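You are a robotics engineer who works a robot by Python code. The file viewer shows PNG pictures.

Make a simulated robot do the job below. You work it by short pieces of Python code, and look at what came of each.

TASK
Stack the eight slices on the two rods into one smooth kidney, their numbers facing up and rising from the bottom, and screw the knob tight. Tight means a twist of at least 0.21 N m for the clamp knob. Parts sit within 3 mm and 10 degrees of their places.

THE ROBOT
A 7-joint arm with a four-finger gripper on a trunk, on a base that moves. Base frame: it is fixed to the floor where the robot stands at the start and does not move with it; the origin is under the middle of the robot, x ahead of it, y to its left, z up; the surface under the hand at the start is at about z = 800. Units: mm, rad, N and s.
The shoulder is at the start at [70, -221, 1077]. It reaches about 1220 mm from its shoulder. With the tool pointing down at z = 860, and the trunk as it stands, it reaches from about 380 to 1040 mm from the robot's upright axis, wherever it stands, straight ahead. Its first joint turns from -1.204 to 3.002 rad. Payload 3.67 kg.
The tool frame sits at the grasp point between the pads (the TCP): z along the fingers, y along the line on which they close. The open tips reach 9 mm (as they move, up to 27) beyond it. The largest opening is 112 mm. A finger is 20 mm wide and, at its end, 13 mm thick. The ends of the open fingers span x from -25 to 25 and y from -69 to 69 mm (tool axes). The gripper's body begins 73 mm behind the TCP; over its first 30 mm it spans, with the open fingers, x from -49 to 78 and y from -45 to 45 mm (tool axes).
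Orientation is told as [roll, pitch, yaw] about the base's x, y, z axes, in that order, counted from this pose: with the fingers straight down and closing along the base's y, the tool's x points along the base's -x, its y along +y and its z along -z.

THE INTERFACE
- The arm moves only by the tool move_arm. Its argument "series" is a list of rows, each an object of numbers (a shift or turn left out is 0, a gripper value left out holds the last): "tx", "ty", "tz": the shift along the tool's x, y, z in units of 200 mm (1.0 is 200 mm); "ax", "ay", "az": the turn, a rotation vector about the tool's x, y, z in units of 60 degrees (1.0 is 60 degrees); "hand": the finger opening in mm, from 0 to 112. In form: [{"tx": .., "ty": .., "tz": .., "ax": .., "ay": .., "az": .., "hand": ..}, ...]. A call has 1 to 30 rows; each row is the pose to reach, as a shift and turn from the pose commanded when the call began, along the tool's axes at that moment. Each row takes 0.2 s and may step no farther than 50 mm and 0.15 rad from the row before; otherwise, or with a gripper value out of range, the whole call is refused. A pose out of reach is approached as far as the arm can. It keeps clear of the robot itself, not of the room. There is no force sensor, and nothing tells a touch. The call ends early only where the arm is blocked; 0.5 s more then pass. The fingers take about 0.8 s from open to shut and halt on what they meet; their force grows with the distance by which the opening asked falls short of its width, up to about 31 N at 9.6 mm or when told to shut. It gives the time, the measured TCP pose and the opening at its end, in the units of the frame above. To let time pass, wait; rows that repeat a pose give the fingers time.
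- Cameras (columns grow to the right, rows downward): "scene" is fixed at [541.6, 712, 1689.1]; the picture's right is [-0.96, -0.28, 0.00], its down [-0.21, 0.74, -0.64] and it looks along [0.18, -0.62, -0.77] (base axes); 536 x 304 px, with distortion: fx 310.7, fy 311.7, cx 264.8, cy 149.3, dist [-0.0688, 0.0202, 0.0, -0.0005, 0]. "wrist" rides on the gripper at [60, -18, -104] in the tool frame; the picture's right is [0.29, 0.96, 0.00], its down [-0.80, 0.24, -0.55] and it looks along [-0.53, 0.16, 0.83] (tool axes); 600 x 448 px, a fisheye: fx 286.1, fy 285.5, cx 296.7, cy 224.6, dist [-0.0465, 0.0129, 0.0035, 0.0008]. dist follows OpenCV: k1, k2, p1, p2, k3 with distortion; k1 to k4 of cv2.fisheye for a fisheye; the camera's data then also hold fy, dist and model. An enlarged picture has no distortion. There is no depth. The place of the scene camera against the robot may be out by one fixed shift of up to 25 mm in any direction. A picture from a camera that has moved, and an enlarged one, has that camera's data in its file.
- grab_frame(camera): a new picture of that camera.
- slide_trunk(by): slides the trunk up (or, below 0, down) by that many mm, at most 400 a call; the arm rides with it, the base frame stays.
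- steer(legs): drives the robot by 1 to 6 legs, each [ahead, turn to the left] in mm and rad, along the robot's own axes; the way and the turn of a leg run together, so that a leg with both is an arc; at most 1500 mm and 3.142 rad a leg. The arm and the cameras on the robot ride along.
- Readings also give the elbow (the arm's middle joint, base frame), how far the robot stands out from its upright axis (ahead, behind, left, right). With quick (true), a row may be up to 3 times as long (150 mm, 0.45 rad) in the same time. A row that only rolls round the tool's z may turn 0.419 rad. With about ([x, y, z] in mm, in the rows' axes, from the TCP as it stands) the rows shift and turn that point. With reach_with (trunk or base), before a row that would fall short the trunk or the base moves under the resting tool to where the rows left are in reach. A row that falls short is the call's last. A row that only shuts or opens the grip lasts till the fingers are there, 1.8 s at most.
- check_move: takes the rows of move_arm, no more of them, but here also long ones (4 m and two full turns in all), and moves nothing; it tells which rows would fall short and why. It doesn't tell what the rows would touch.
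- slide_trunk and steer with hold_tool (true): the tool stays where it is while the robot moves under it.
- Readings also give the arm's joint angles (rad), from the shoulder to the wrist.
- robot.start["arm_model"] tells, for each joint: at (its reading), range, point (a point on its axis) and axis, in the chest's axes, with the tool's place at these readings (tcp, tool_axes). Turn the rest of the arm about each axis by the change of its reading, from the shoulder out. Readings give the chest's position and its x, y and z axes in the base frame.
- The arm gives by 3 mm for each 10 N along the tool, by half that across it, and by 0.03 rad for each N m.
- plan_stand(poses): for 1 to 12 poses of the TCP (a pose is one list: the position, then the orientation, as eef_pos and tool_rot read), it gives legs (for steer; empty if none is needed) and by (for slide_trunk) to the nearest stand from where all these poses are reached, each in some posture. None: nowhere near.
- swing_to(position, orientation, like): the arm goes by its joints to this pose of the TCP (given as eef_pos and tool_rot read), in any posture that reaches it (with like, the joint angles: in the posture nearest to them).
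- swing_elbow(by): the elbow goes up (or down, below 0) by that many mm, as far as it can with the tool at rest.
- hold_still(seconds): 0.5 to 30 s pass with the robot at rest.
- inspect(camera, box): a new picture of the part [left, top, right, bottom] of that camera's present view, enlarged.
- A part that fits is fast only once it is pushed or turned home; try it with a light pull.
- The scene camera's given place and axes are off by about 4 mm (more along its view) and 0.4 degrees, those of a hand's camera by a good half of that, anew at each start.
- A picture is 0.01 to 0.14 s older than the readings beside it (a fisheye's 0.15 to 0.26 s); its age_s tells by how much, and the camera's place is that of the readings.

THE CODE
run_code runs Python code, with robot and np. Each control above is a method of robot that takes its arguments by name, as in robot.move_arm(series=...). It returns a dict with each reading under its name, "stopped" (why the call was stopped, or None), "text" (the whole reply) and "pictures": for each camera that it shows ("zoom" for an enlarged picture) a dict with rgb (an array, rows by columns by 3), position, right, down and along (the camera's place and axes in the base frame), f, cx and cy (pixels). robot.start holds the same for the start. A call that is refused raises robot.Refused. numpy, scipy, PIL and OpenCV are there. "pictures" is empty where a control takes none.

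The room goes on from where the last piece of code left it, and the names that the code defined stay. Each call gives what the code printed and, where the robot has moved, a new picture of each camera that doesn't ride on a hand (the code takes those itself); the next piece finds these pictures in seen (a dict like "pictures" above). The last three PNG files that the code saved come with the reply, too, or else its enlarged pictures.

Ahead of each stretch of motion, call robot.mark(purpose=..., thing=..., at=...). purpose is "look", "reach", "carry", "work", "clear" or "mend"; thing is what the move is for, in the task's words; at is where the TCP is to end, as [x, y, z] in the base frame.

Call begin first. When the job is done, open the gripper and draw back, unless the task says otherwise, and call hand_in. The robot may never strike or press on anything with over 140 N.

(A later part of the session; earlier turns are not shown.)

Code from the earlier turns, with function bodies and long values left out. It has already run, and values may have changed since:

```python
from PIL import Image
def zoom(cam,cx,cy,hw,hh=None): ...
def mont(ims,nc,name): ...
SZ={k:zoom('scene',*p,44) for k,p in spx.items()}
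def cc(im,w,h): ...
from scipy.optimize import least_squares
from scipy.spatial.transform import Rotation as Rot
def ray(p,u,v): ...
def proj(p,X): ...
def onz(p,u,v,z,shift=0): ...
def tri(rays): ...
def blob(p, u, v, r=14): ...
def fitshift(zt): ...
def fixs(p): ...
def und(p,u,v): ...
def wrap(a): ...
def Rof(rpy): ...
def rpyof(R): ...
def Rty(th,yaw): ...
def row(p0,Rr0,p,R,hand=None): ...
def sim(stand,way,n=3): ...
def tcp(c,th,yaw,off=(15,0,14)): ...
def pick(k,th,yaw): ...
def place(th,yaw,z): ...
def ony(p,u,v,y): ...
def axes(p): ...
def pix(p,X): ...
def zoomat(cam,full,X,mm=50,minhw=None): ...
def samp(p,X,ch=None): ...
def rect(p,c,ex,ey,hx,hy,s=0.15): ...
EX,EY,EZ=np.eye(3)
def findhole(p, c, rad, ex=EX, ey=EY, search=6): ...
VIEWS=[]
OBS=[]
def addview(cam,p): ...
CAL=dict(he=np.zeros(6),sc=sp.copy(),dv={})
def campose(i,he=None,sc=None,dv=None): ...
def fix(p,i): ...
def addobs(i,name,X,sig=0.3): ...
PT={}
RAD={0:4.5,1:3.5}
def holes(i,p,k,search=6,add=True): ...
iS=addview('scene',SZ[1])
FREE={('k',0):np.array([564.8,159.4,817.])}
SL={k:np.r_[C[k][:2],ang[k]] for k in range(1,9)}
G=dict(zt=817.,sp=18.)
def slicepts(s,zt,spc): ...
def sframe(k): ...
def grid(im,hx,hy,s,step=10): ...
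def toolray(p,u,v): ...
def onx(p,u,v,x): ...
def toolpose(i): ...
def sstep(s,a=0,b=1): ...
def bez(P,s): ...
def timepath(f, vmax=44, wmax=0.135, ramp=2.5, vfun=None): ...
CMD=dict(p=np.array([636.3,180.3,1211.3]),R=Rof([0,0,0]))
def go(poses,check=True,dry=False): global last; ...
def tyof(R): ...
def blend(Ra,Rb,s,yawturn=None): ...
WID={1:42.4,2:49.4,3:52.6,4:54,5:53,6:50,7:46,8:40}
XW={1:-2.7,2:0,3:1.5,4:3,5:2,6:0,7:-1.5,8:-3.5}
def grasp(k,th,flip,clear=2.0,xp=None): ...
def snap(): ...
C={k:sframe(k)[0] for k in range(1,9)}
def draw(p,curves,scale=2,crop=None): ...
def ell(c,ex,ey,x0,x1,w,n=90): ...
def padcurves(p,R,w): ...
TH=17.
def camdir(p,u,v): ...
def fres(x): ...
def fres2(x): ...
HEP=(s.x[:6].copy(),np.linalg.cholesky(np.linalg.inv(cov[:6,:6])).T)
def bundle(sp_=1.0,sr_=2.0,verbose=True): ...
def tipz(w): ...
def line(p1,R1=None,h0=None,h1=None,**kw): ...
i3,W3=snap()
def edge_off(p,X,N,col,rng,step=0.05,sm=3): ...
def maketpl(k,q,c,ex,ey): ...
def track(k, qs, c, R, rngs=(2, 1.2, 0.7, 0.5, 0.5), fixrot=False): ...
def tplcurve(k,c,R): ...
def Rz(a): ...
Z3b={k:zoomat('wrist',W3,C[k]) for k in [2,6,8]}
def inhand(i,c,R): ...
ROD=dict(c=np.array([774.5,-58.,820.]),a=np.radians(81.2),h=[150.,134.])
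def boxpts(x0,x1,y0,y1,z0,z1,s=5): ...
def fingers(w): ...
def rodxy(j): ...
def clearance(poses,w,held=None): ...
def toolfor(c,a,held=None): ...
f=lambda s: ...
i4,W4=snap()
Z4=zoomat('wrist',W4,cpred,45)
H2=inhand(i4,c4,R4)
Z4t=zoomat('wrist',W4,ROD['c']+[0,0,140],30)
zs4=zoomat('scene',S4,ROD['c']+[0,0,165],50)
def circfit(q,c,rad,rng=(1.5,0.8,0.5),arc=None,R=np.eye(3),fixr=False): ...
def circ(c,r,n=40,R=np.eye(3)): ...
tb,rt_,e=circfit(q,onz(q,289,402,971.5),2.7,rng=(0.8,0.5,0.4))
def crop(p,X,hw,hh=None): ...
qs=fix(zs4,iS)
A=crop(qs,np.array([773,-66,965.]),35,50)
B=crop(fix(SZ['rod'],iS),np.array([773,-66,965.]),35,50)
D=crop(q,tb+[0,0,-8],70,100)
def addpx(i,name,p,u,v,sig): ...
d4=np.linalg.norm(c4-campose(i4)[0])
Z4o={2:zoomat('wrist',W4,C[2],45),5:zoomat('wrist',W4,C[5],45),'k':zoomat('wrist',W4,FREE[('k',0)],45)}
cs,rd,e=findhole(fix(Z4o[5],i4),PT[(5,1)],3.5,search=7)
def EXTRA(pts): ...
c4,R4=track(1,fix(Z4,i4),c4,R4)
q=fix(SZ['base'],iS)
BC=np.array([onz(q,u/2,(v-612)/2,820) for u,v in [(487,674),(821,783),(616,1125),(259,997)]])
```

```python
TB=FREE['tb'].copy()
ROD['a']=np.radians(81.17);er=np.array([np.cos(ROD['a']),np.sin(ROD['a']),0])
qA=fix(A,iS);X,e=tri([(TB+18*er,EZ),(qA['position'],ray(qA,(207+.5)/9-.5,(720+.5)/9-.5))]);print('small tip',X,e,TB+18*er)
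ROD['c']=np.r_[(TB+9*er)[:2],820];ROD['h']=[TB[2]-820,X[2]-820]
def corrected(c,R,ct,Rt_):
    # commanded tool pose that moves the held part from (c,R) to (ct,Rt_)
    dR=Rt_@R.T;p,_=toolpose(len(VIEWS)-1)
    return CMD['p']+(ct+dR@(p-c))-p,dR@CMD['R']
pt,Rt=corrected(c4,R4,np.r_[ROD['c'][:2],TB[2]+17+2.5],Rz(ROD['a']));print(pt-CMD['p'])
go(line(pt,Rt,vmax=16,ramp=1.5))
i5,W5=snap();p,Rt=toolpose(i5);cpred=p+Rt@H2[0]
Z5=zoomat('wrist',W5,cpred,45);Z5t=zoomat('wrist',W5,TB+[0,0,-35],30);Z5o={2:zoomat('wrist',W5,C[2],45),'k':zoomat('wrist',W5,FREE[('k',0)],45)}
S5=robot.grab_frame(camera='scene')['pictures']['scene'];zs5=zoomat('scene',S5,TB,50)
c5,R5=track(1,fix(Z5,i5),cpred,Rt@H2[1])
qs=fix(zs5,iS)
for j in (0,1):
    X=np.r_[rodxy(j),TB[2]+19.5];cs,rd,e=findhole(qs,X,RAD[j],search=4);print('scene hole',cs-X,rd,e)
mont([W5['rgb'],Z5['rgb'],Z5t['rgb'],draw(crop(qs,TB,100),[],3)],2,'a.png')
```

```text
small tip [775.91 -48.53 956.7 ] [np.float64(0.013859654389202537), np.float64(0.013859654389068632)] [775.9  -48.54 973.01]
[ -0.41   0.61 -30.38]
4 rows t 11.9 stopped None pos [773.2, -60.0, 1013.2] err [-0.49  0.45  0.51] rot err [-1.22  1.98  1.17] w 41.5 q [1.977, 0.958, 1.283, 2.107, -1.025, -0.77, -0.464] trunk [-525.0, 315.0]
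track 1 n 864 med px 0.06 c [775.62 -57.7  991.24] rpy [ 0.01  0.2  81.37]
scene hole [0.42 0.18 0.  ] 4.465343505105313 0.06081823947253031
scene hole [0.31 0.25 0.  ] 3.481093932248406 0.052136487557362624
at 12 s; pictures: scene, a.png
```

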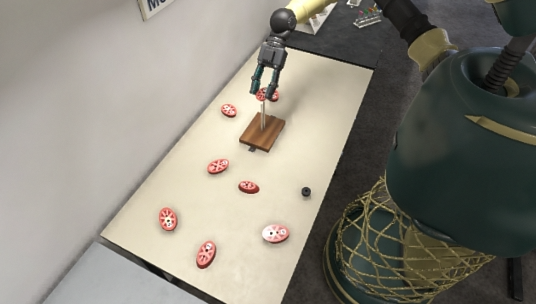

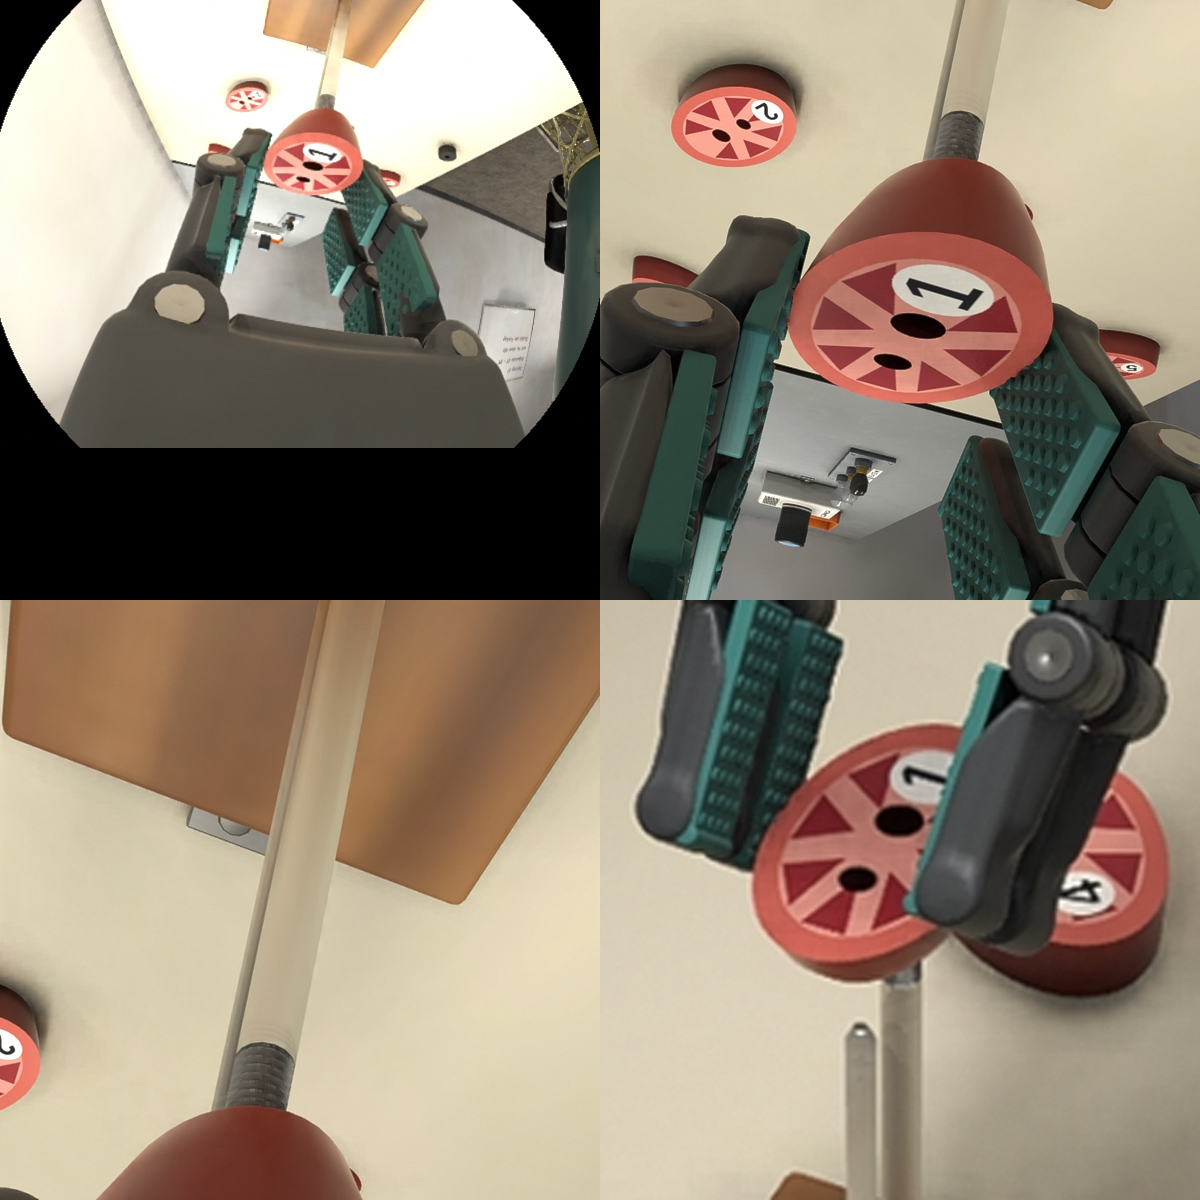

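```python
HELD=H2
zc=TB[2]+19.5
base=CMD['p']+[-0.35,-0.1,0]
pend=base+[0,0,837.3-zc]
cl=clearance([(base+[0,0,z],CMD['R'],None) for z in np.linspace(0,837.3-zc,12)],42);print(cl.T)
assert cl[:,0].min()>3
go(line(base+[0,0,-42],vmax=12,ramp=1.5))
def look_held(k,show=None):
    i,W=snap();p,Rt=toolpose(i);cp=p+Rt@HELD[0]
    Z=zoomat('wrist',W,cp,48);c,R=track(k,fix(Z,i),cp,Rt@HELD[1]);h=inhand(i,c,R)
    dp=h[0]-HELD[0];dr=Rot.from_matrix(h[1]@HELD[1].T).as_rotvec(degrees=True);print('in hand shift',dp,dr)
    return dict(i=i,W=W,Z=Z,c=c,R=R,h=h,dp=dp,dr=dr)
L=look_held(1)
if np.linalg.norm(L['dp'])<1 and np.linalg.norm(L['dr'])<2:
    go(line(pend,vmax=24,ramp=2.5));L2=look_held(1)
    mont([L['Z']['rgb'],L2['Z']['rgb'],L2['W']['rgb'],zoomat('scene',robot.grab_frame(camera='scene')['pictures']['scene'],ROD['c']+[0,0,70],180)['rgb']],2,'a.png')
else: Image.fromarray(L['Z']['rgb']).save('a.png')
```

```text
[[ 94.57  84.3   74.29  64.28  54.27  44.25  34.22  25.12  19.24  10.75  10.43  10.43]
 [216.67 202.56 188.45 174.34 160.23 146.12 132.01 117.9  103.79  89.68  75.57  61.46]
 [ 17.66  16.37  16.37  16.37  16.37  16.37  16.37  16.37  16.37  16.37  16.37  16.37]
 [176.71 162.6  148.49 134.38 120.27 106.16  92.06  77.95  63.84  49.73  35.62  21.51]]
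6 rows t 13.5 stopped None pos [772.9, -60.2, 970.7] err [-0.44  0.35  0.01] rot err [-1.22  1.98  3.17] w 41.5 q [1.934, 0.958, 1.248, 2.119, -1.073, -0.719, -0.473] trunk [-525.0, 315.0]
track 1 n 813 med px 0.07 c [775.51 -57.77 949.28] rpy [-0.07  0.15 81.44]
in hand shift [-0.09  0.03  0.03] [-0.01 -0.05 -0.01]
8 rows t 15.3 stopped None pos [773.6, -60.6, 860.9] err [ 0.26 -0.05  3.41] rot err [0.86 2.39 1.88] w 41.5 q [1.805, 0.944, 1.161, 2.117, -1.201, -0.581, -0.508] trunk [-525.0, 315.0]
track 1 n 790 med px 0.07 c [773.99 -58.28 839.24] rpy [-0.13  0.03 81.51]
in hand shift [-0.08  0.03  0.02] [-0.04 -0.04 -0.04]
at 15 s; pictures: scene, a.png
```

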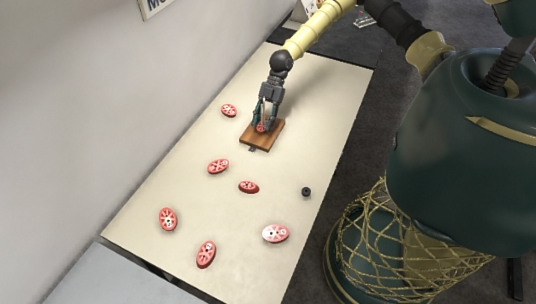

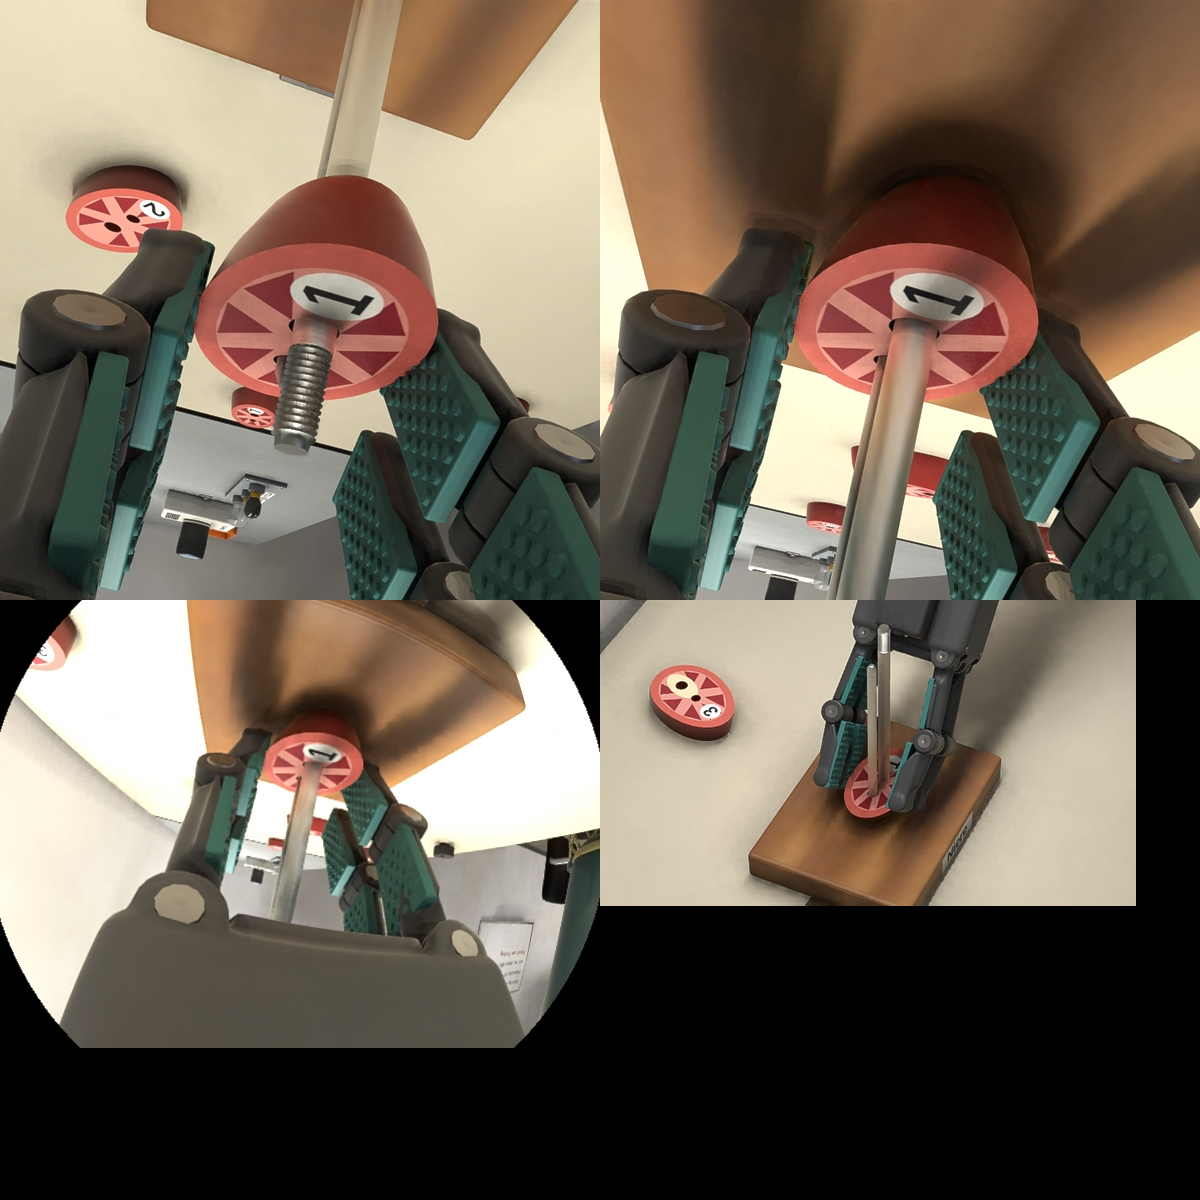

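```python
def stackheight(k,z,show=False):
    S=robot.grab_frame(camera='scene')['pictures']['scene'];zs=zoomat('scene',S,np.r_[ROD['c'][:2],z],50);q=fix(zs,iS)
    c,R=track(k,q,np.r_[ROD['c'][:2],z],Rz(ROD['a']),rngs=(2,1.2,0.7,0.5))
    d=c-q['position'];X,e=tri([(ROD['c'],EZ),(q['position'],d/np.linalg.norm(d))]);print('top z by scene',X,2*e[0])
    return q,c,R,X[2]
q,c,R,z=stackheight(1,838)
Image.fromarray(draw(crop(q,c,100),[(tplcurve(1,c,R),(0,255,0))],4)).save('a.png')
```

```text
track 1 n 514 med px 0.14 c [774.62 -57.05 840.24] rpy [-0.18  0.03 81.66]
top z by scene [774.61 -57.4  839.9 ] 0.20621809057005402
at 15 s; pictures: a.png
```

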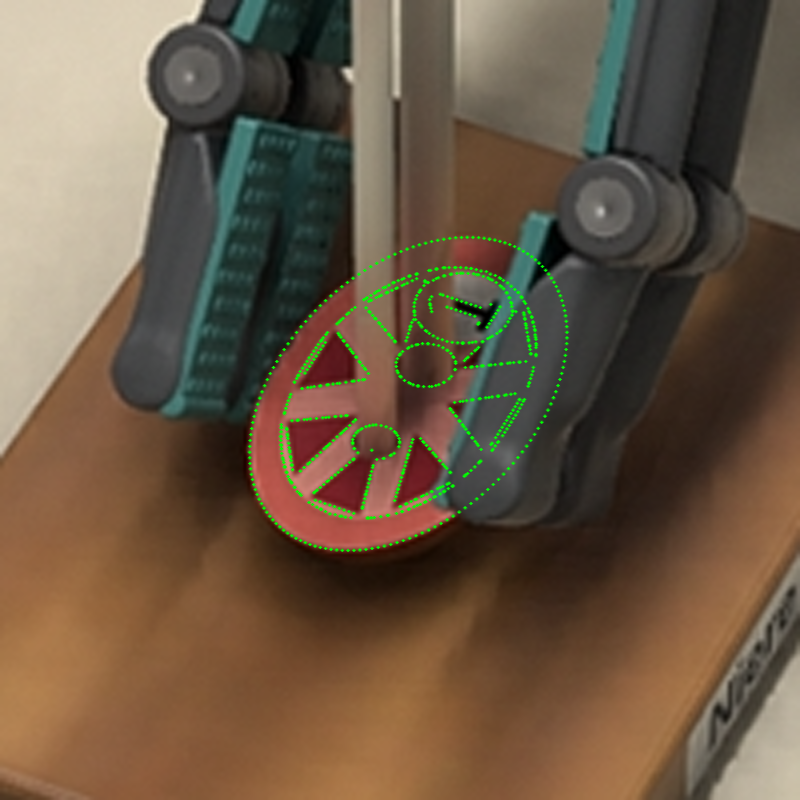

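```python
OFF=np.array([0.1,0.5,0.7])   # true minus commanded position
pg,Rg=grasp(2,38,True);print(pg,tyof(Rg))
pre=pg+np.array([0,0,30])-Rg[:,2]*22
p0,Ra=CMD['p'].copy(),CMD['R'].copy()
def mk(ctrl,Ra,Rb,a,b,h0=None,h1=None,ha=0,hb=1,yawturn=None):
    return lambda s:(bez(ctrl,s),blend(Ra,Rb,sstep(s,a,b),yawturn),None if h1 is None else h0+(h1-h0)*sstep(s,ha,hb))
f=mk([p0,p0+[-5,-30,200],p0+[0,-40,290],np.r_[pre[0]+20,pre[1]-120,1130],pre+[0,0,130],pre],Ra,Rg,0.3,0.9,60,68,0.2,0.6)
ps=[(p0,Ra,60)]+timepath(f)
dense=[f(s) for s in np.linspace(0,1,31)]
print(clearance(dense,60).T[[0,2,3]].round(0));print(clearance([(pg,Rg,50)],50))
go(ps,dry=True)
```

```text
[877.28 147.28 837.29] [ -0.   -38.    44.61]
[[ 10.  17.  35.  56.  75.  91. 105. 117. 127. 136. 142. 147. 147. 145. 142. 137. 130. 123. 116. 108. 101.  94.  89.  84.  80.  75.  70.  64.  58.  56.  57.]
 [ 25.  25.  26.  26.  24.  22.  23.  30.  42.  53.  64.  72.  80.  87.  94. 101. 108. 116. 123. 129. 135. 140. 140. 138. 134. 131. 128. 127. 128. 130. 131.]
 [ 23.  55.  85. 112. 137. 159. 179. 197. 212. 225. 236. 245. 251. 255. 257. 256. 254. 250. 243. 235. 225. 214. 200. 186. 170. 152. 134. 114.  94.  73.  52.]]
[[ 45.73  55.02 145.42   2.16]]
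17 every row is in reach
at 15 s; pictures: scene
```

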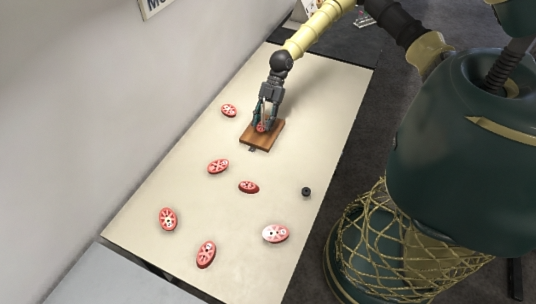

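```python
robot.mark(purpose='clear',thing='slice 1',at=[float(x) for x in p0])
go(ps[:1])
robot.mark(purpose='reach',thing='slice 2',at=[float(x) for x in pg])
go(ps[1:])
def pregrasp_look(k,others=()):
    i,W=snap();Z=zoomat('wrist',W,C[k],48)
    holes(i,Z,k,search=7)
    for o in others: holes(i,zoomat('wrist',W,C[o],45),o,search=8)
    bundle(1.0,2.0,verbose=False);print('zt',G['zt'],'he',CAL['he'],'dv',CAL['dv'][i])
    c,R=track(k,fix(Z,i),C[k],Rz(SL[k][2]))
    p,Rt=toolpose(i);print('true-cmd',p-CMD['p'],Rot.from_matrix(Rt@CMD['R'].T).as_rotvec()*1000)
    return i,W,Z
i6,W6,Z6=pregrasp_look(2)
q,c,R,z1=stackheight(1,838)
mont([W6['rgb'],Z6['rgb'],draw(crop(q,c,100),[],3)],3,'a.png')
```

```text
1 rows t 15.9 stopped None pos [774.6, -62.5, 858.1] err [ 1.26 -1.95  0.61] rot err [0.97 3.09 0.58] w 59.6 q [1.803, 0.944, 1.161, 2.117, -1.201, -0.581, -0.51] trunk [-525.0, 315.0]
16 rows t 19.5 stopped None pos [867.2, 138.5, 885.7] err [-0.44  0.73  1.07] rot err [ 0.83 -3.08  3.23] w 67.6 q [2.087, 0.311, 0.935, 1.936, -1.925, -0.541, 1.114] trunk [-525.0, 315.0]
view 9 2 0 [-1.31 -4.3   0.  ] 4.48 0.02
view 9 2 1 [-0.95 -3.95  0.  ] 3.53 0.01
zt 816.0277655929531 he [-1.59 -1.43 -0.85 -0.16  1.58 -0.77] dv [-0.21  1.16  1.52  1.35 -0.57  0.36]
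track 2 n 948 med px 0.12 c [875.91 145.3  815.22] rpy [  -0.      0.03 -135.39]
true-cmd [-0.28  0.69  1.43] [ 0.3  -3.26  3.1 ]
track 1 n 678 med px 0.1 c [773.92 -55.11 842.23] rpy [-0.19 -0.16 81.59]
top z by scene [774.56 -57.41 839.74] 0.09946792670229325
at 20 s; pictures: scene, a.png
```

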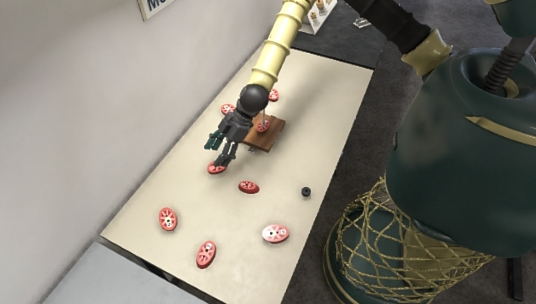

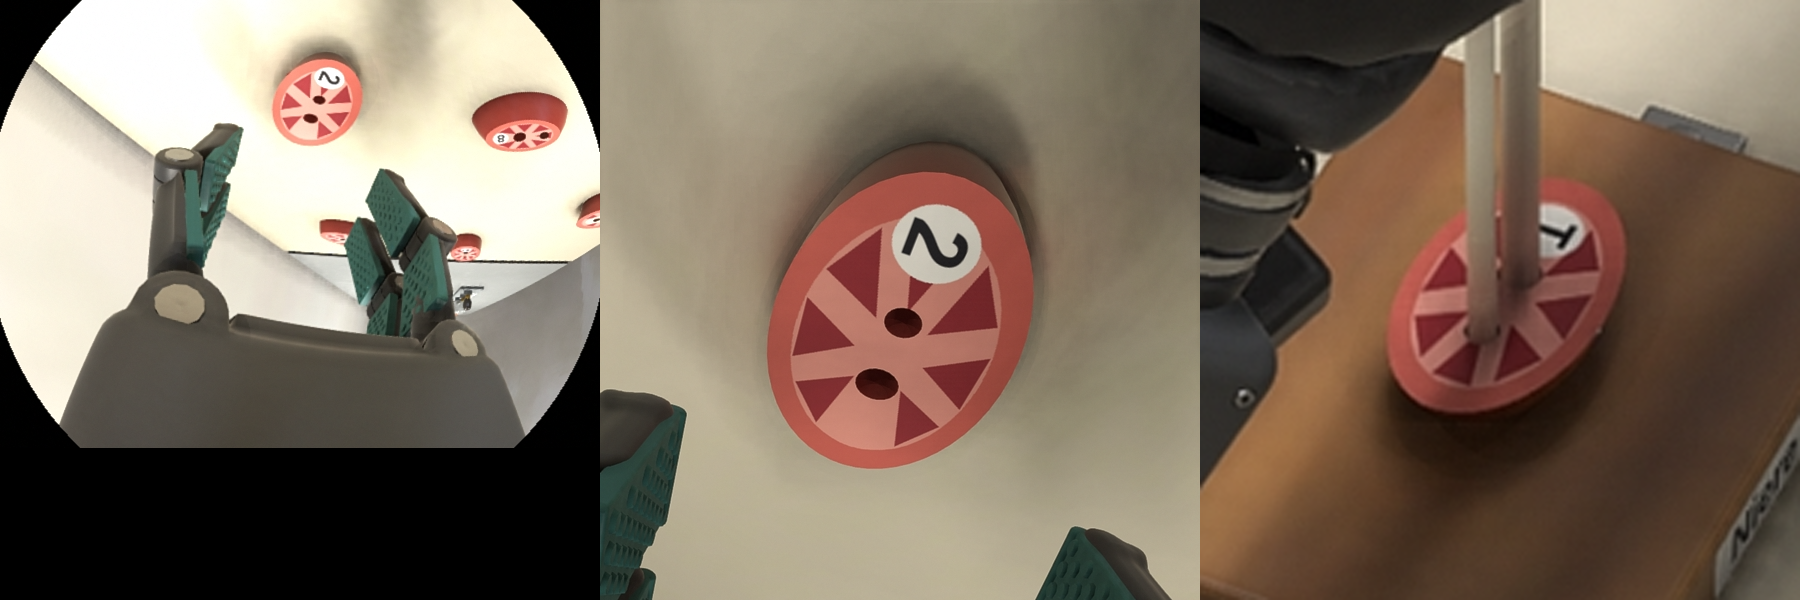

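```python
def refresh():
    global TB
    TB=FREE['tb'].copy();ROD['c']=np.r_[(TB+9*er)[:2],820];ROD['h']=[TB[2]-820,TB[2]-16.3-820]
holes(i6,zoomat('wrist',W6,C[8],45),8,search=8)
bundle(1.0,2.0);refresh()
c,R=track(2,fix(Z6,i6),C[2],Rz(SL[2][2]));print(C[2],np.degrees(SL[2][2]))
q,c1,R1,z1=stackheight(1,838);print('tip above slice 1 top',TB[2]-z1)
def graspfrom(i,k,c,R,th,flip,clear=2.0,xp=None,xw=None):
    a=np.arctan2(R[1,0],R[0,0]);Rg=Rty(th,np.degrees(a)+(180 if flip else 0))
    if xp is None: xp=15 if th>25 else 0
    t=np.radians(th);z=tipz(WID[k]-1)-(TH-clear-(25-xp)*np.sin(t))/np.cos(t)
    pg=c+R[:,0]*(XW[k] if xw is None else xw)-Rg@np.array([xp,0,z])
    p,Rt=toolpose(i)
    return CMD['p']+pg-p,Rg,(Rg.T@(c-pg),Rg.T@Rz(a))
pg,Rg,HELD=graspfrom(i6,2,c,R,38,True);print(pg,tyof(Rg),HELD[0])
```

```text
view 9 8 0 [ 0.9  -0.55  0.  ] 4.52 0.05
view 9 8 1 [ 0.99 -0.54  0.  ] 3.55 0.04
cost 27.2 rms 0.25 max 0.94 (2, (1, 0))
he [-1.63 -1.38 -0.91  0.09  1.87 -0.61] [0.24 0.33 0.7  1.15 1.44 1.06]
sc [  0.54   0.16 -14.58   3.28   3.67   7.21] [1.7  1.29 1.69 1.23 1.38 1.56]
zt 815.82 0.72 sp 18.015
 dv 2 [ 3.1  -0.05 -2.03  0.3   2.1  -0.8 ]
 dv 3 [-1.06  0.86 -0.27 -0.86  1.35 -1.19]
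 dv 5 [-0.45 -1.26  0.13  1.06  0.4   0.11]
 dv 9 [-0.45  0.72  2.1   1.34  0.39  0.39]
  ('k', 0) [563.22 159.18 817.11]
  tb [773.32 -66.71 972.32]
  ('h4', 0) [ 773.69  -67.51 1022.42]
  ('h4', 1) [ 776.51  -49.74 1022.45]
track 2 n 948 med px 0.12 c [875.5  144.8  815.76] rpy [  -0.05   -0.03 -135.38]
[875.51 144.78 815.82] -135.40899763768937
track 1 n 674 med px 0.1 c [774.03 -55.12 841.89] rpy [-0.24 -0.13 81.56]
top z by scene [774.77 -57.79 839.01] 0.1316463058123267
tip above slice 1 top 133.30545552501803
[878.34 146.79 834.1 ] [ -0.   -38.    44.62] [15.   -0.   14.01]
at 20 s; pictures: 176_zoom.png, 178_zoom.png
```

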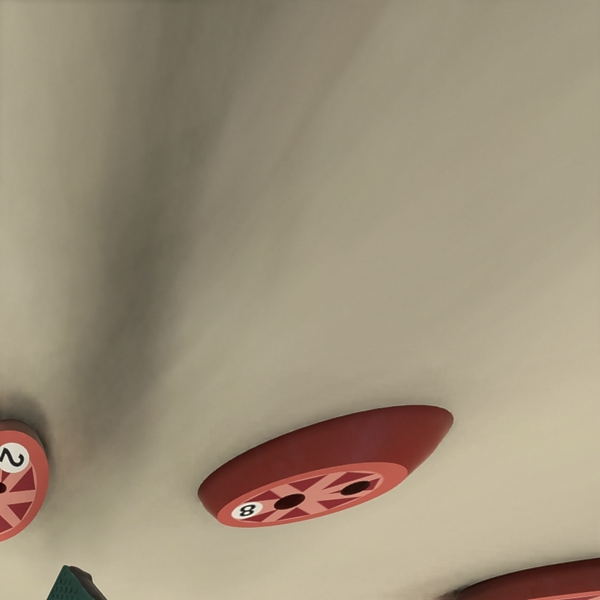

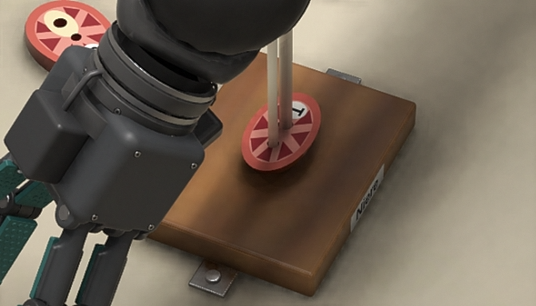

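```python
maketpl(2,fix(Z6,i6),c,R[:,0],R[:,1])
pg,Rg,HELD=graspfrom(i6,2,c,R,38,True,clear=3)
go(line(pg,Rg,vmax=22,ramp=1.5)+[(pg,Rg,None),(pg,Rg,38)])
L=look_held(2);HELD=L['h'];print(HELD[0])
mont([L['W']['rgb'],L['Z']['rgb']],2,'a.png')
ph,Rh=toolfor(np.r_[ROD['c'][:2],TB[2]+17+30],ROD['a']);ph-=OFF;print(ph,tyof(Rh))
p0,Ra=CMD['p'].copy(),CMD['R'].copy()
f=mk([p0,p0+[0,0,200],np.r_[p0[:2]*0.8+ph[:2]*0.2,ph[2]+50],ph+[10,40,25],ph],Ra,Rh,0.12,0.98)
ps=timepath(f);print(clearance(ps,49,2)[:,::2].T.round(0))
go(ps,dry=True)
```

```text
tpl 2 793 x -39.73 39.78 w 49.33 at 0.2
6 rows t 21.4 stopped None pos [877.4, 147.1, 835.9] err [-0.38  0.86  0.8 ] rot err [ 1.95 -1.97  4.16] w 48.5 q [2.004, 0.284, 0.927, 1.894, -2.035, -0.536, 1.175] trunk [-525.0, 315.0]
track 2 n 955 med px 0.06 c [875.   144.62 815.29] rpy [  -0.06   -0.1  -135.47]
in hand shift [-0.55  0.13 -1.63] [0.09 0.18 0.26]
[14.45  0.13 13.64]
[ 774.08  -61.19 1038.27] [ -0.12 -38.18 -98.49]
[[ 49.  64.  66.  78.  91. 102. 115. 127. 140. 152. 160. 165. 169. 173. 176. 177. 178. 177. 174. 170. 162. 149. 134. 126.]
 [145. 145. 142. 139. 139. 140. 138. 135. 132. 127. 119. 113. 106. 101.  96.  92.  88.  82.  77.  72.  64.  54.  43.  38.]
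 [176. 175. 172. 166. 157. 151. 146. 142. 138. 133. 128. 123. 116. 109. 102.  94.  86.  75.  65.  55.  46.  40.  37.  35.]]
24 every row is in reach
at 21 s; pictures: scene, a.png
```

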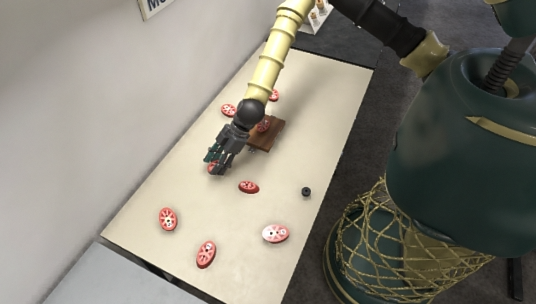

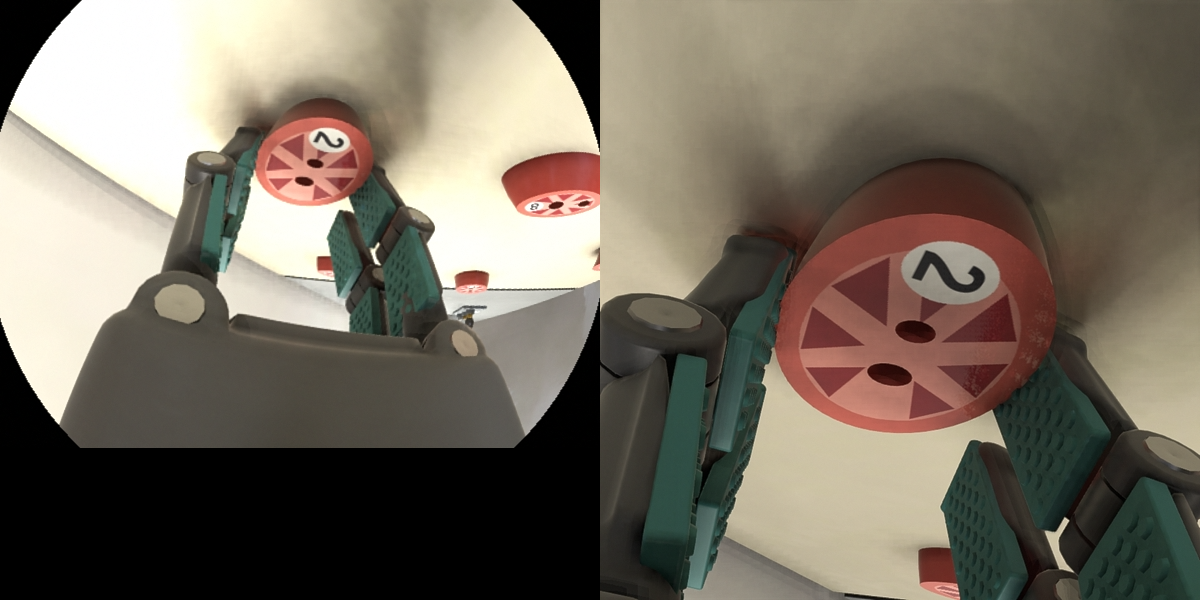

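```python
ph,Rh=toolfor(np.r_[ROD['c'][:2],TB[2]+17+50],ROD['a']);ph-=OFF
f=mk([p0,p0+[0,0,200],np.r_[p0[:2]*0.8+ph[:2]*0.2,ph[2]+25],ph+[10,40,10],ph],Ra,Rh,0.1,1.0)
ps=timepath(f);print(clearance(ps,49,2)[:,::2].min(0))
robot.mark(purpose='carry',thing='slice 2',at=[float(x) for x in toolfor(np.r_[ROD['c'][:2],856],ROD['a'])[0]])
go(ps+[ps[-1]])
L=look_held(2);i7,W7=L['i'],L['W']
Z7t=zoomat('wrist',W7,TB+[0,0,-12],25);Z7o={k:zoomat('wrist',W7,C[k],45) for k in (3,4)}
q=fix(Z7t,i7)
mont([W7['rgb'],L['Z']['rgb'],draw(q,[(circ(TB,3),(0,255,0)),(circ(TB+18*er-[0,0,16.3],1.2,12),(0,255,0))],1),Z7o[3]['rgb'],Z7o[4]['rgb']],3,'a.png')
```

```text
[49.32 55.33 53.14]
25 rows t 26.6 stopped None pos [773.4, -61.8, 1059.9] err [-0.68 -0.61  1.63] rot err [ 0.27 -0.91 -1.28] w 48.5 q [2.499, 0.099, 0.728, 1.792, -0.873, -1.583, 2.747] trunk [-525.0, 315.0]
track 2 n 955 med px 0.05 c [ 774.76  -59.01 1038.19] rpy [ 0.16 -0.1  81.04]
in hand shift [ 0.12 -0.02  0.01] [0.   0.03 0.01]
at 27 s; pictures: scene, a.png
```

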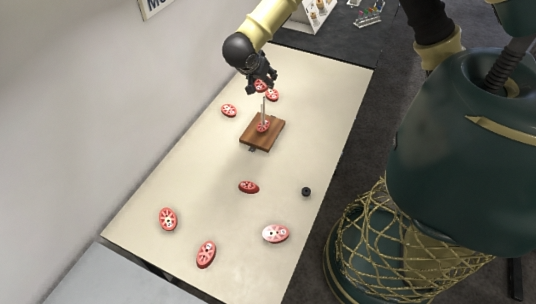

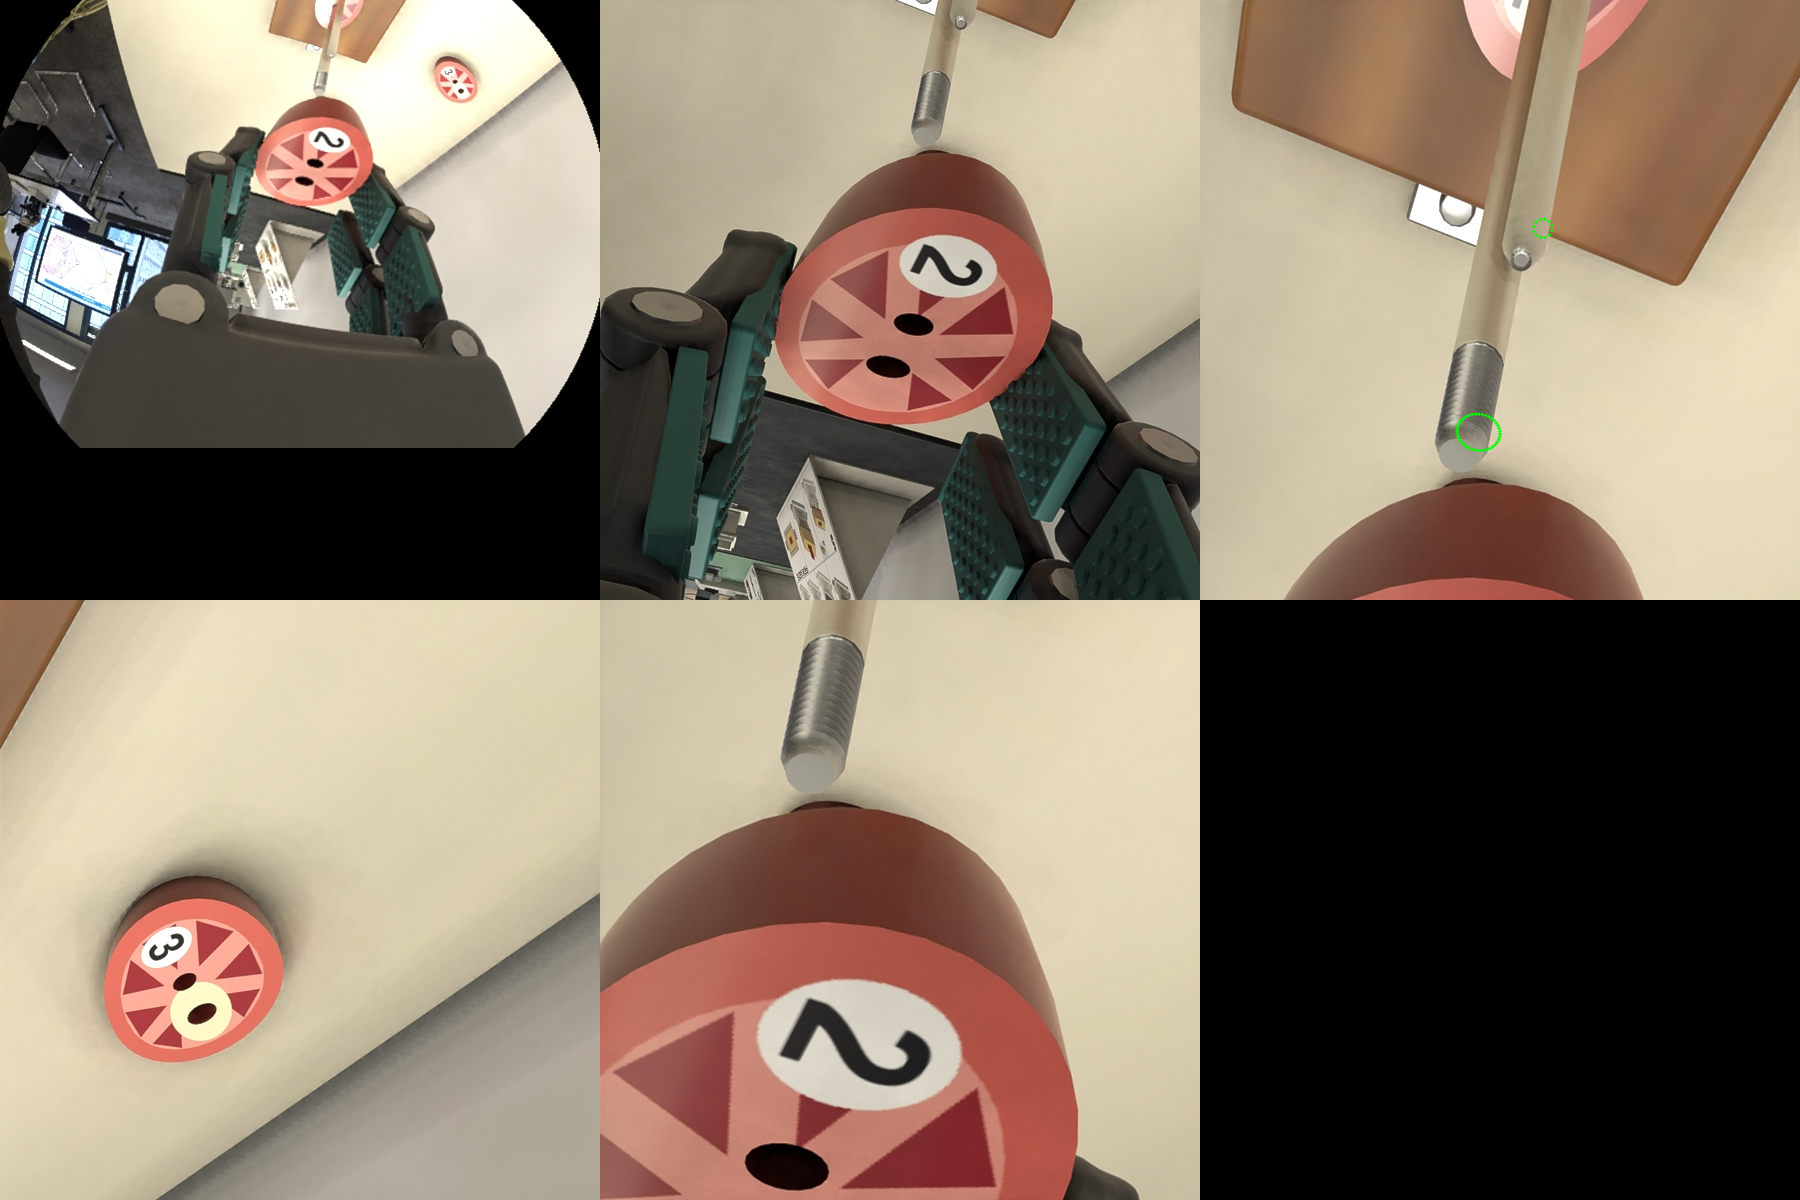

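```python
q=fix(Z7t,i7)
tb7,r7,e=circfit(q,onz(q,261,453,TB[2]),3,rng=(0.8,0.5,0.4));print(tb7-TB,r7,e)
ts7,rs7,e=circfit(q,onz(q,321.5,260,TB[2]-16.3),1.4,rng=(0.5,0.3,0.3));print(ts7-TB-18*er,rs7,e)
Z7s=zoomat('wrist',W7,np.r_[ROD['c'][:2],839],45)
S7=robot.grab_frame(camera='scene')['pictures']['scene'];zs7=zoomat('scene',S7,TB+[0,0,50],50);zs7b=zoomat('scene',S7,TB+[0,0,-134],50)
mont([draw(crop(q,ts7,40),[(circ(ts7,rs7,16),(0,255,0))],7.5),draw(crop(q,tb7,40),[(circ(tb7,r7,30),(0,255,0))],7.5),Z7s['rgb'],draw(crop(fix(zs7,iS),L['c'],100),[],3),draw(crop(fix(zs7b,iS),TB-[0,0,134],100),[],3)],3,'a.png')
```

```text
[-1.99 -4.55  0.  ] 2.92918605360188 0.028141861409054728
[ -1.66  -4.85 -16.3 ] 1.2033049095625616 0.03365431169233279
at 27 s; pictures: a.png
```

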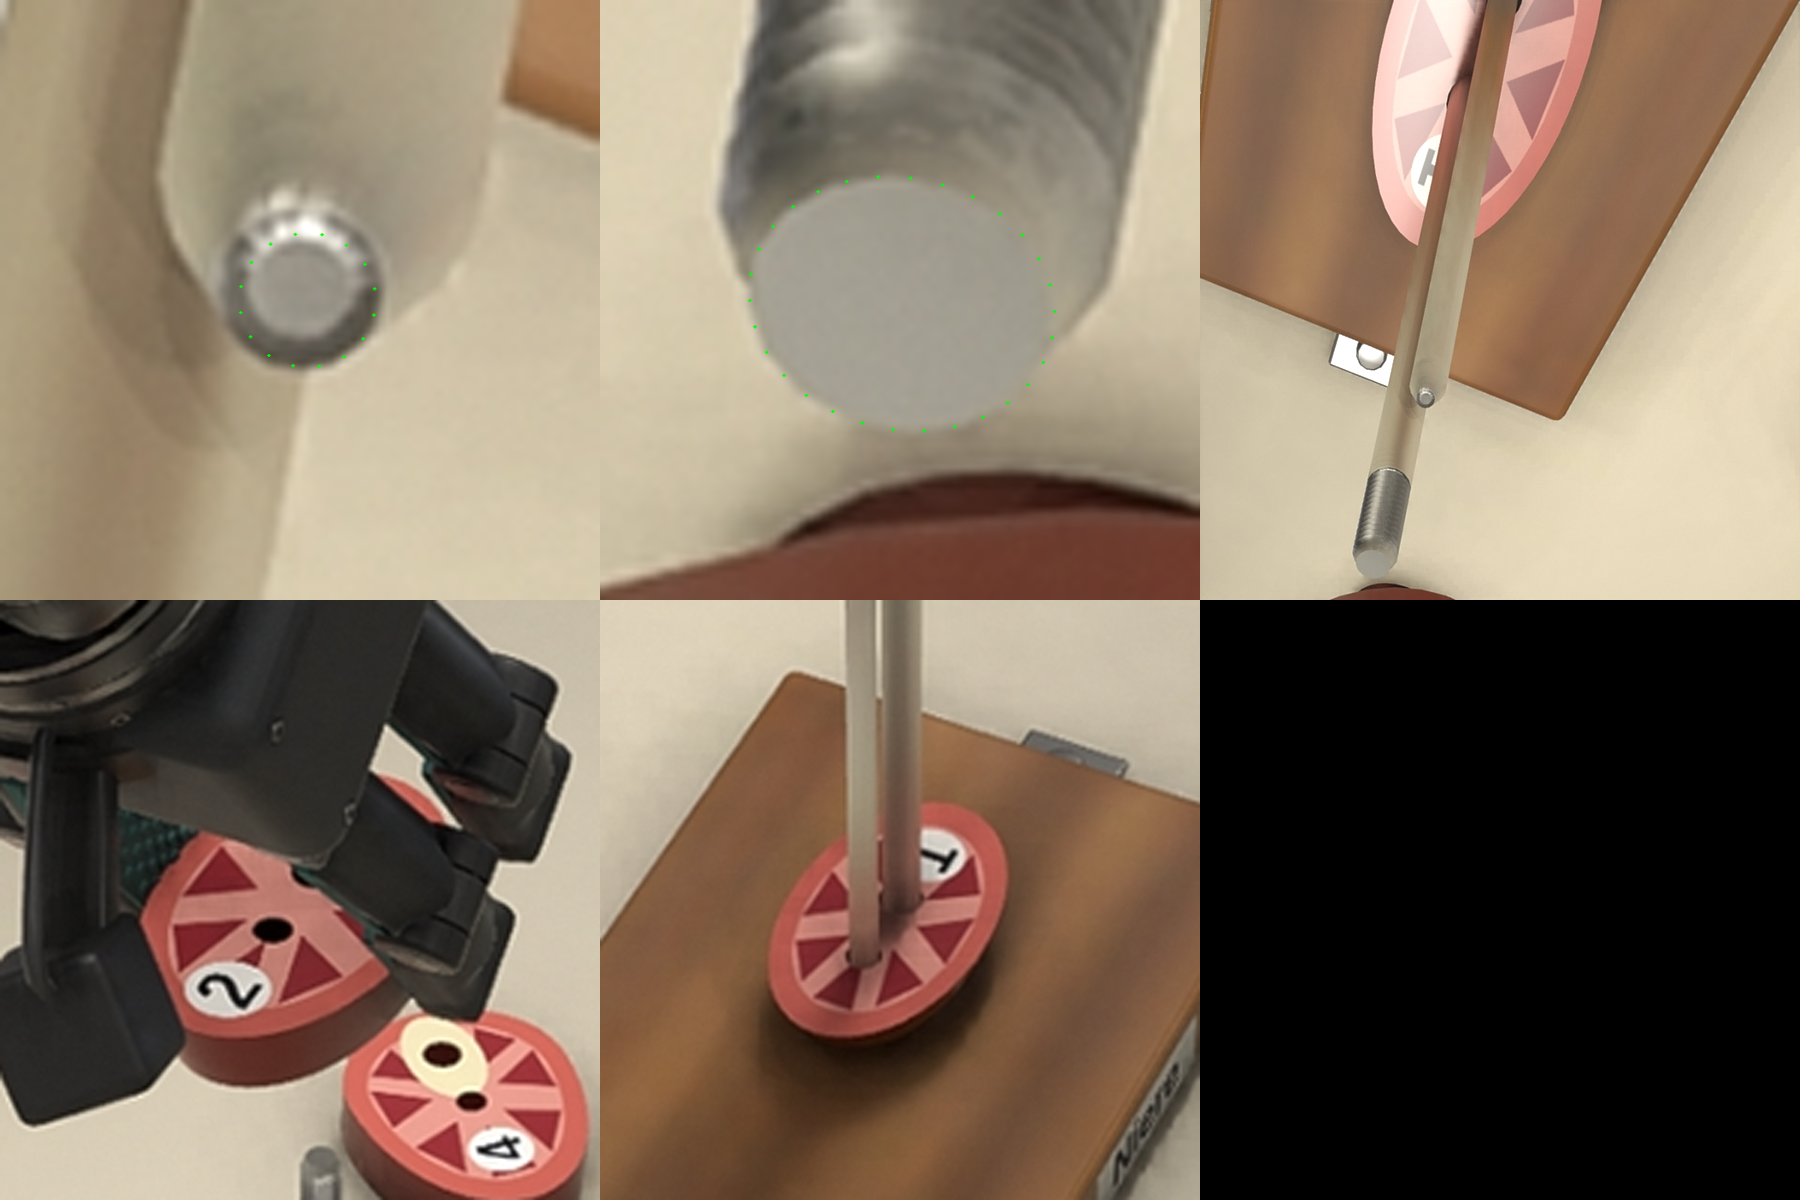

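```python
RNG=[]
def bundle(sp_=1.5,sr_=2.5,verbose=True,rel=None):
    used={o[0] for o in OBS}
    wv=[i for i,v in enumerate(VIEWS) if v['cam']=='wrist' and i in used];fk=list(FREE)
    x0=np.r_[CAL['he'],CAL['sc'],G['zt'],G['sp'],np.concatenate([SL[k] for k in range(1,9)]),np.concatenate([FREE[k] for k in fk]),np.concatenate([CAL['dv'].get(i,np.zeros(6)) for i in wv])]
    def unpack(x):
        he,sc,zt,spc=x[:6],x[6:12],x[12],x[13];sl={k:x[14+3*(k-1):17+3*(k-1)] for k in range(1,9)};o=38
        fr={k:x[o+3*n:o+3*n+3] for n,k in enumerate(fk)};o+=3*len(fk)
        dv={i:x[o+6*n:o+6*n+6] for n,i in enumerate(wv)}
        pts=dict(fr)
        for k in sl: pts[(k,0)],pts[(k,1)]=slicepts(sl[k],zt,spc)
        return he,sc,zt,spc,sl,fr,dv,pts
    OI=[o[0] for o in OBS];OD=np.array([o[2] for o in OBS]);OS=np.array([o[3] for o in OBS])
    def res(x):
        he,sc,zt,spc,sl,fr,dv,pts=unpack(x)
        cp={i:campose(i,he,sc,dv.get(i)) for i in used}
        E=np.einsum('nji,nj->ni',np.array([cp[i][1] for i in OI]),np.array([pts[o[1]]-cp[o[0]][0] for o in OBS]));E/=np.linalg.norm(E,axis=1)[:,None]
        return np.r_[((E-OD)*1000/OS[:,None]).ravel(),[(np.linalg.norm(pts[n]-cp[i][0])-d)/sg for i,n,d,sg in RNG],HEP[1]@(he-HEP[0]),he[:3]/1.8,he[3:]/3,sc[:3]/15,sc[3:]/6,(spc-18)/0.03,(zt-817)/3,np.concatenate([np.r_[dv[i][:3]/sp_,dv[i][3:]/sr_] for i in wv]),EXTRA(pts)]
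    s=least_squares(res,x0,x_scale='jac',method='lm')
    he,sc,zt,spc,sl,fr,dv,pts=unpack(s.x)
    CAL.update(he=he,sc=sc);CAL['dv'].update(dv);G.update(zt=zt,sp=spc);SL.update(sl);FREE.update(fr);PT.update(pts)
    cov=np.linalg.pinv(s.jac.T@s.jac);sd=np.sqrt(np.diag(cov))
    for k in range(1,9): C[k]=sframe(k)[0]
    refresh()
    n=len(OBS);e=np.linalg.norm(s.fun[:3*n].reshape(n,3),axis=1)
    print('cost',round(s.cost,1),'max',e.max().round(2),OBS[e.argmax()][:2],'rng',s.fun[3*n:3*n+len(RNG)][-3:],'extra',EXTRA(pts)[-8:],'zt',round(zt,2),'dv',dv[wv[-1]])
    if rel:
        a,b=[38+3*fk.index(r_) for r_ in rel];J=np.zeros((3,len(x0)));J[:,a:a+3]=np.eye(3);J[:,b:b+3]=-np.eye(3);print('rel',rel,J@s.x,'sd',np.sqrt(np.diag(J@cov@J.T)))
    if verbose:
        print('he',he,sd[:6]);print('sc',sc,sd[6:12])
        for i in wv[-5:]: print(' dv',i,dv[i])
        for k in fr: print(' ',k,fr[k])
def EXTRA(pts):
    r=list((pts['ts']-pts['tb']-18*er)[:2]/0.15)
    for n in pts:
        if isinstance(n,tuple) and n[0]=='st': r+=list((pts[n]-pts['tb']-(9+n[2])*er)[:2]/0.4)
    return np.array(r)
addobs(i7,'tb',tb7,0.3)
FREE['ts']=TB+18*er-[0,0,16.3];A7=crop(q,ts7,40)
addpx(i7,'ts',A7,(300+.5)/7.5-.5,(288+.5)/7.5-.5,0.5);addpx(iS,'ts',A,(207+.5)/9-.5,(721+.5)/9-.5,0.3)
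holes(i7,Z7o[3],3,search=9)
qs=fix(zs7b,iS);cs,Rs=track(1,qs,np.r_[ROD['c'][:2],839],Rz(ROD['a']))
qw=fix(Z7s,i7);cw,Rw=track(1,qw,np.r_[ROD['c'][:2],839]+[-2,-4,0],Rz(ROD['a']),rngs=(3,3,2,1.2,0.7,0.5))
FREE[('st',1,-15)]=cs-15*Rs[:,0];addobs(iS,('st',1,-15),cs-15*Rs[:,0],0.2);addobs(i7,('st',1,-15),cw-15*Rw[:,0],0.4)
RNG.append((i7,('st',1,-15),np.linalg.norm(cw-15*Rw[:,0]-qw['position']),1.0))
X=L['c']+9*L['R'][:,0];FREE['h7']=X.copy();addobs(i7,'h7',X,0.25);RNG.append((i7,'h7',np.linalg.norm(X-qw['position']),0.3))
hs,rd,e=findhole(fix(zs7,iS),X,3.5,search=7);print(hs-X,rd,e);addobs(iS,'h7',hs,0.2)
RNG.append((i4,('h4',0),np.linalg.norm(track(1,fix(Z4,i4),c4,R4)[0]-9*R4[:,0]-campose(i4)[0]),0.3))
bundle(rel=('h7','ts'))
print('tip radius',circfit(fix(Z7t,i7),FREE['tb'],3,rng=(0.5,0.4))[1],circfit(fix(Z4t,i4),FREE['tb'],3,rng=(0.5,0.4))[1])
Image.fromarray(draw(qw,[(tplcurve(1,cw,Rw),(0,255,0))],2)).save('a.png')
```

```text
view 11 3 0 [-4.6  -7.93  0.  ] 4.52 0.04
view 11 3 1 [-4.34 -7.78  0.  ] 3.55 0.03
track 1 n 707 med px 0.11 c [773.83 -54.43 842.65] rpy [-0.1  -0.22 81.58]
track 1 n 439 med px 0.12 c [773.03 -65.4  836.18] rpy [-0.07 -0.04 80.55]
[0.98 0.37 0.  ] 3.4830195236104857 0.06704753913480554
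track 1 n 864 med px 0.06 c [ 775.1   -58.55 1022.41] rpy [ 0.18 -0.1  81.  ]
cost 71.3 max 5.12 (0, 'h7') rng [-1.03  1.64  0.29] extra [ 0.47 -0.2   1.71 -0.45] zt 815.75 dv [-0.39  2.32  2.5   8.9  -4.05  6.93]
rel ('h7', 'ts') [ 1.45  2.94 83.38] sd [0.13 0.49 0.58]
he [-1.84 -1.   -1.39  3.24  3.18  0.05] [0.25 0.33 0.63 1.18 1.58 1.1 ]
sc [  2.88   0.22 -17.11   0.97   5.57   5.69] [1.61 1.43 1.6  1.11 1.15 1.72]
 dv 2 [ 4.12 -0.55 -2.49 -0.91  1.63 -1.86]
 dv 3 [-0.88 -0.03 -0.86 -1.05 -1.44 -3.  ]
 dv 5 [-1.6  -1.24  0.05  2.51  0.57 -2.14]
 dv 9 [-0.71  0.34  1.57  1.04 -0.19 -0.17]
 dv 11 [-0.39  2.32  2.5   8.9  -4.05  6.93]
  ('k', 0) [562.91 158.17 817.46]
  tb [772.41 -67.78 973.  ]
  ('h4', 0) [ 772.83  -67.81 1022.57]
  ('h4', 1) [ 775.68  -49.97 1022.54]
  ts [775.24 -50.03 956.4 ]
  ('st', 1, -15) [772.17 -73.89 838.56]
  h7 [ 776.7   -47.08 1039.78]
tip radius 2.928560992020587 2.965780251810944
at 27 s; pictures: a.png
```

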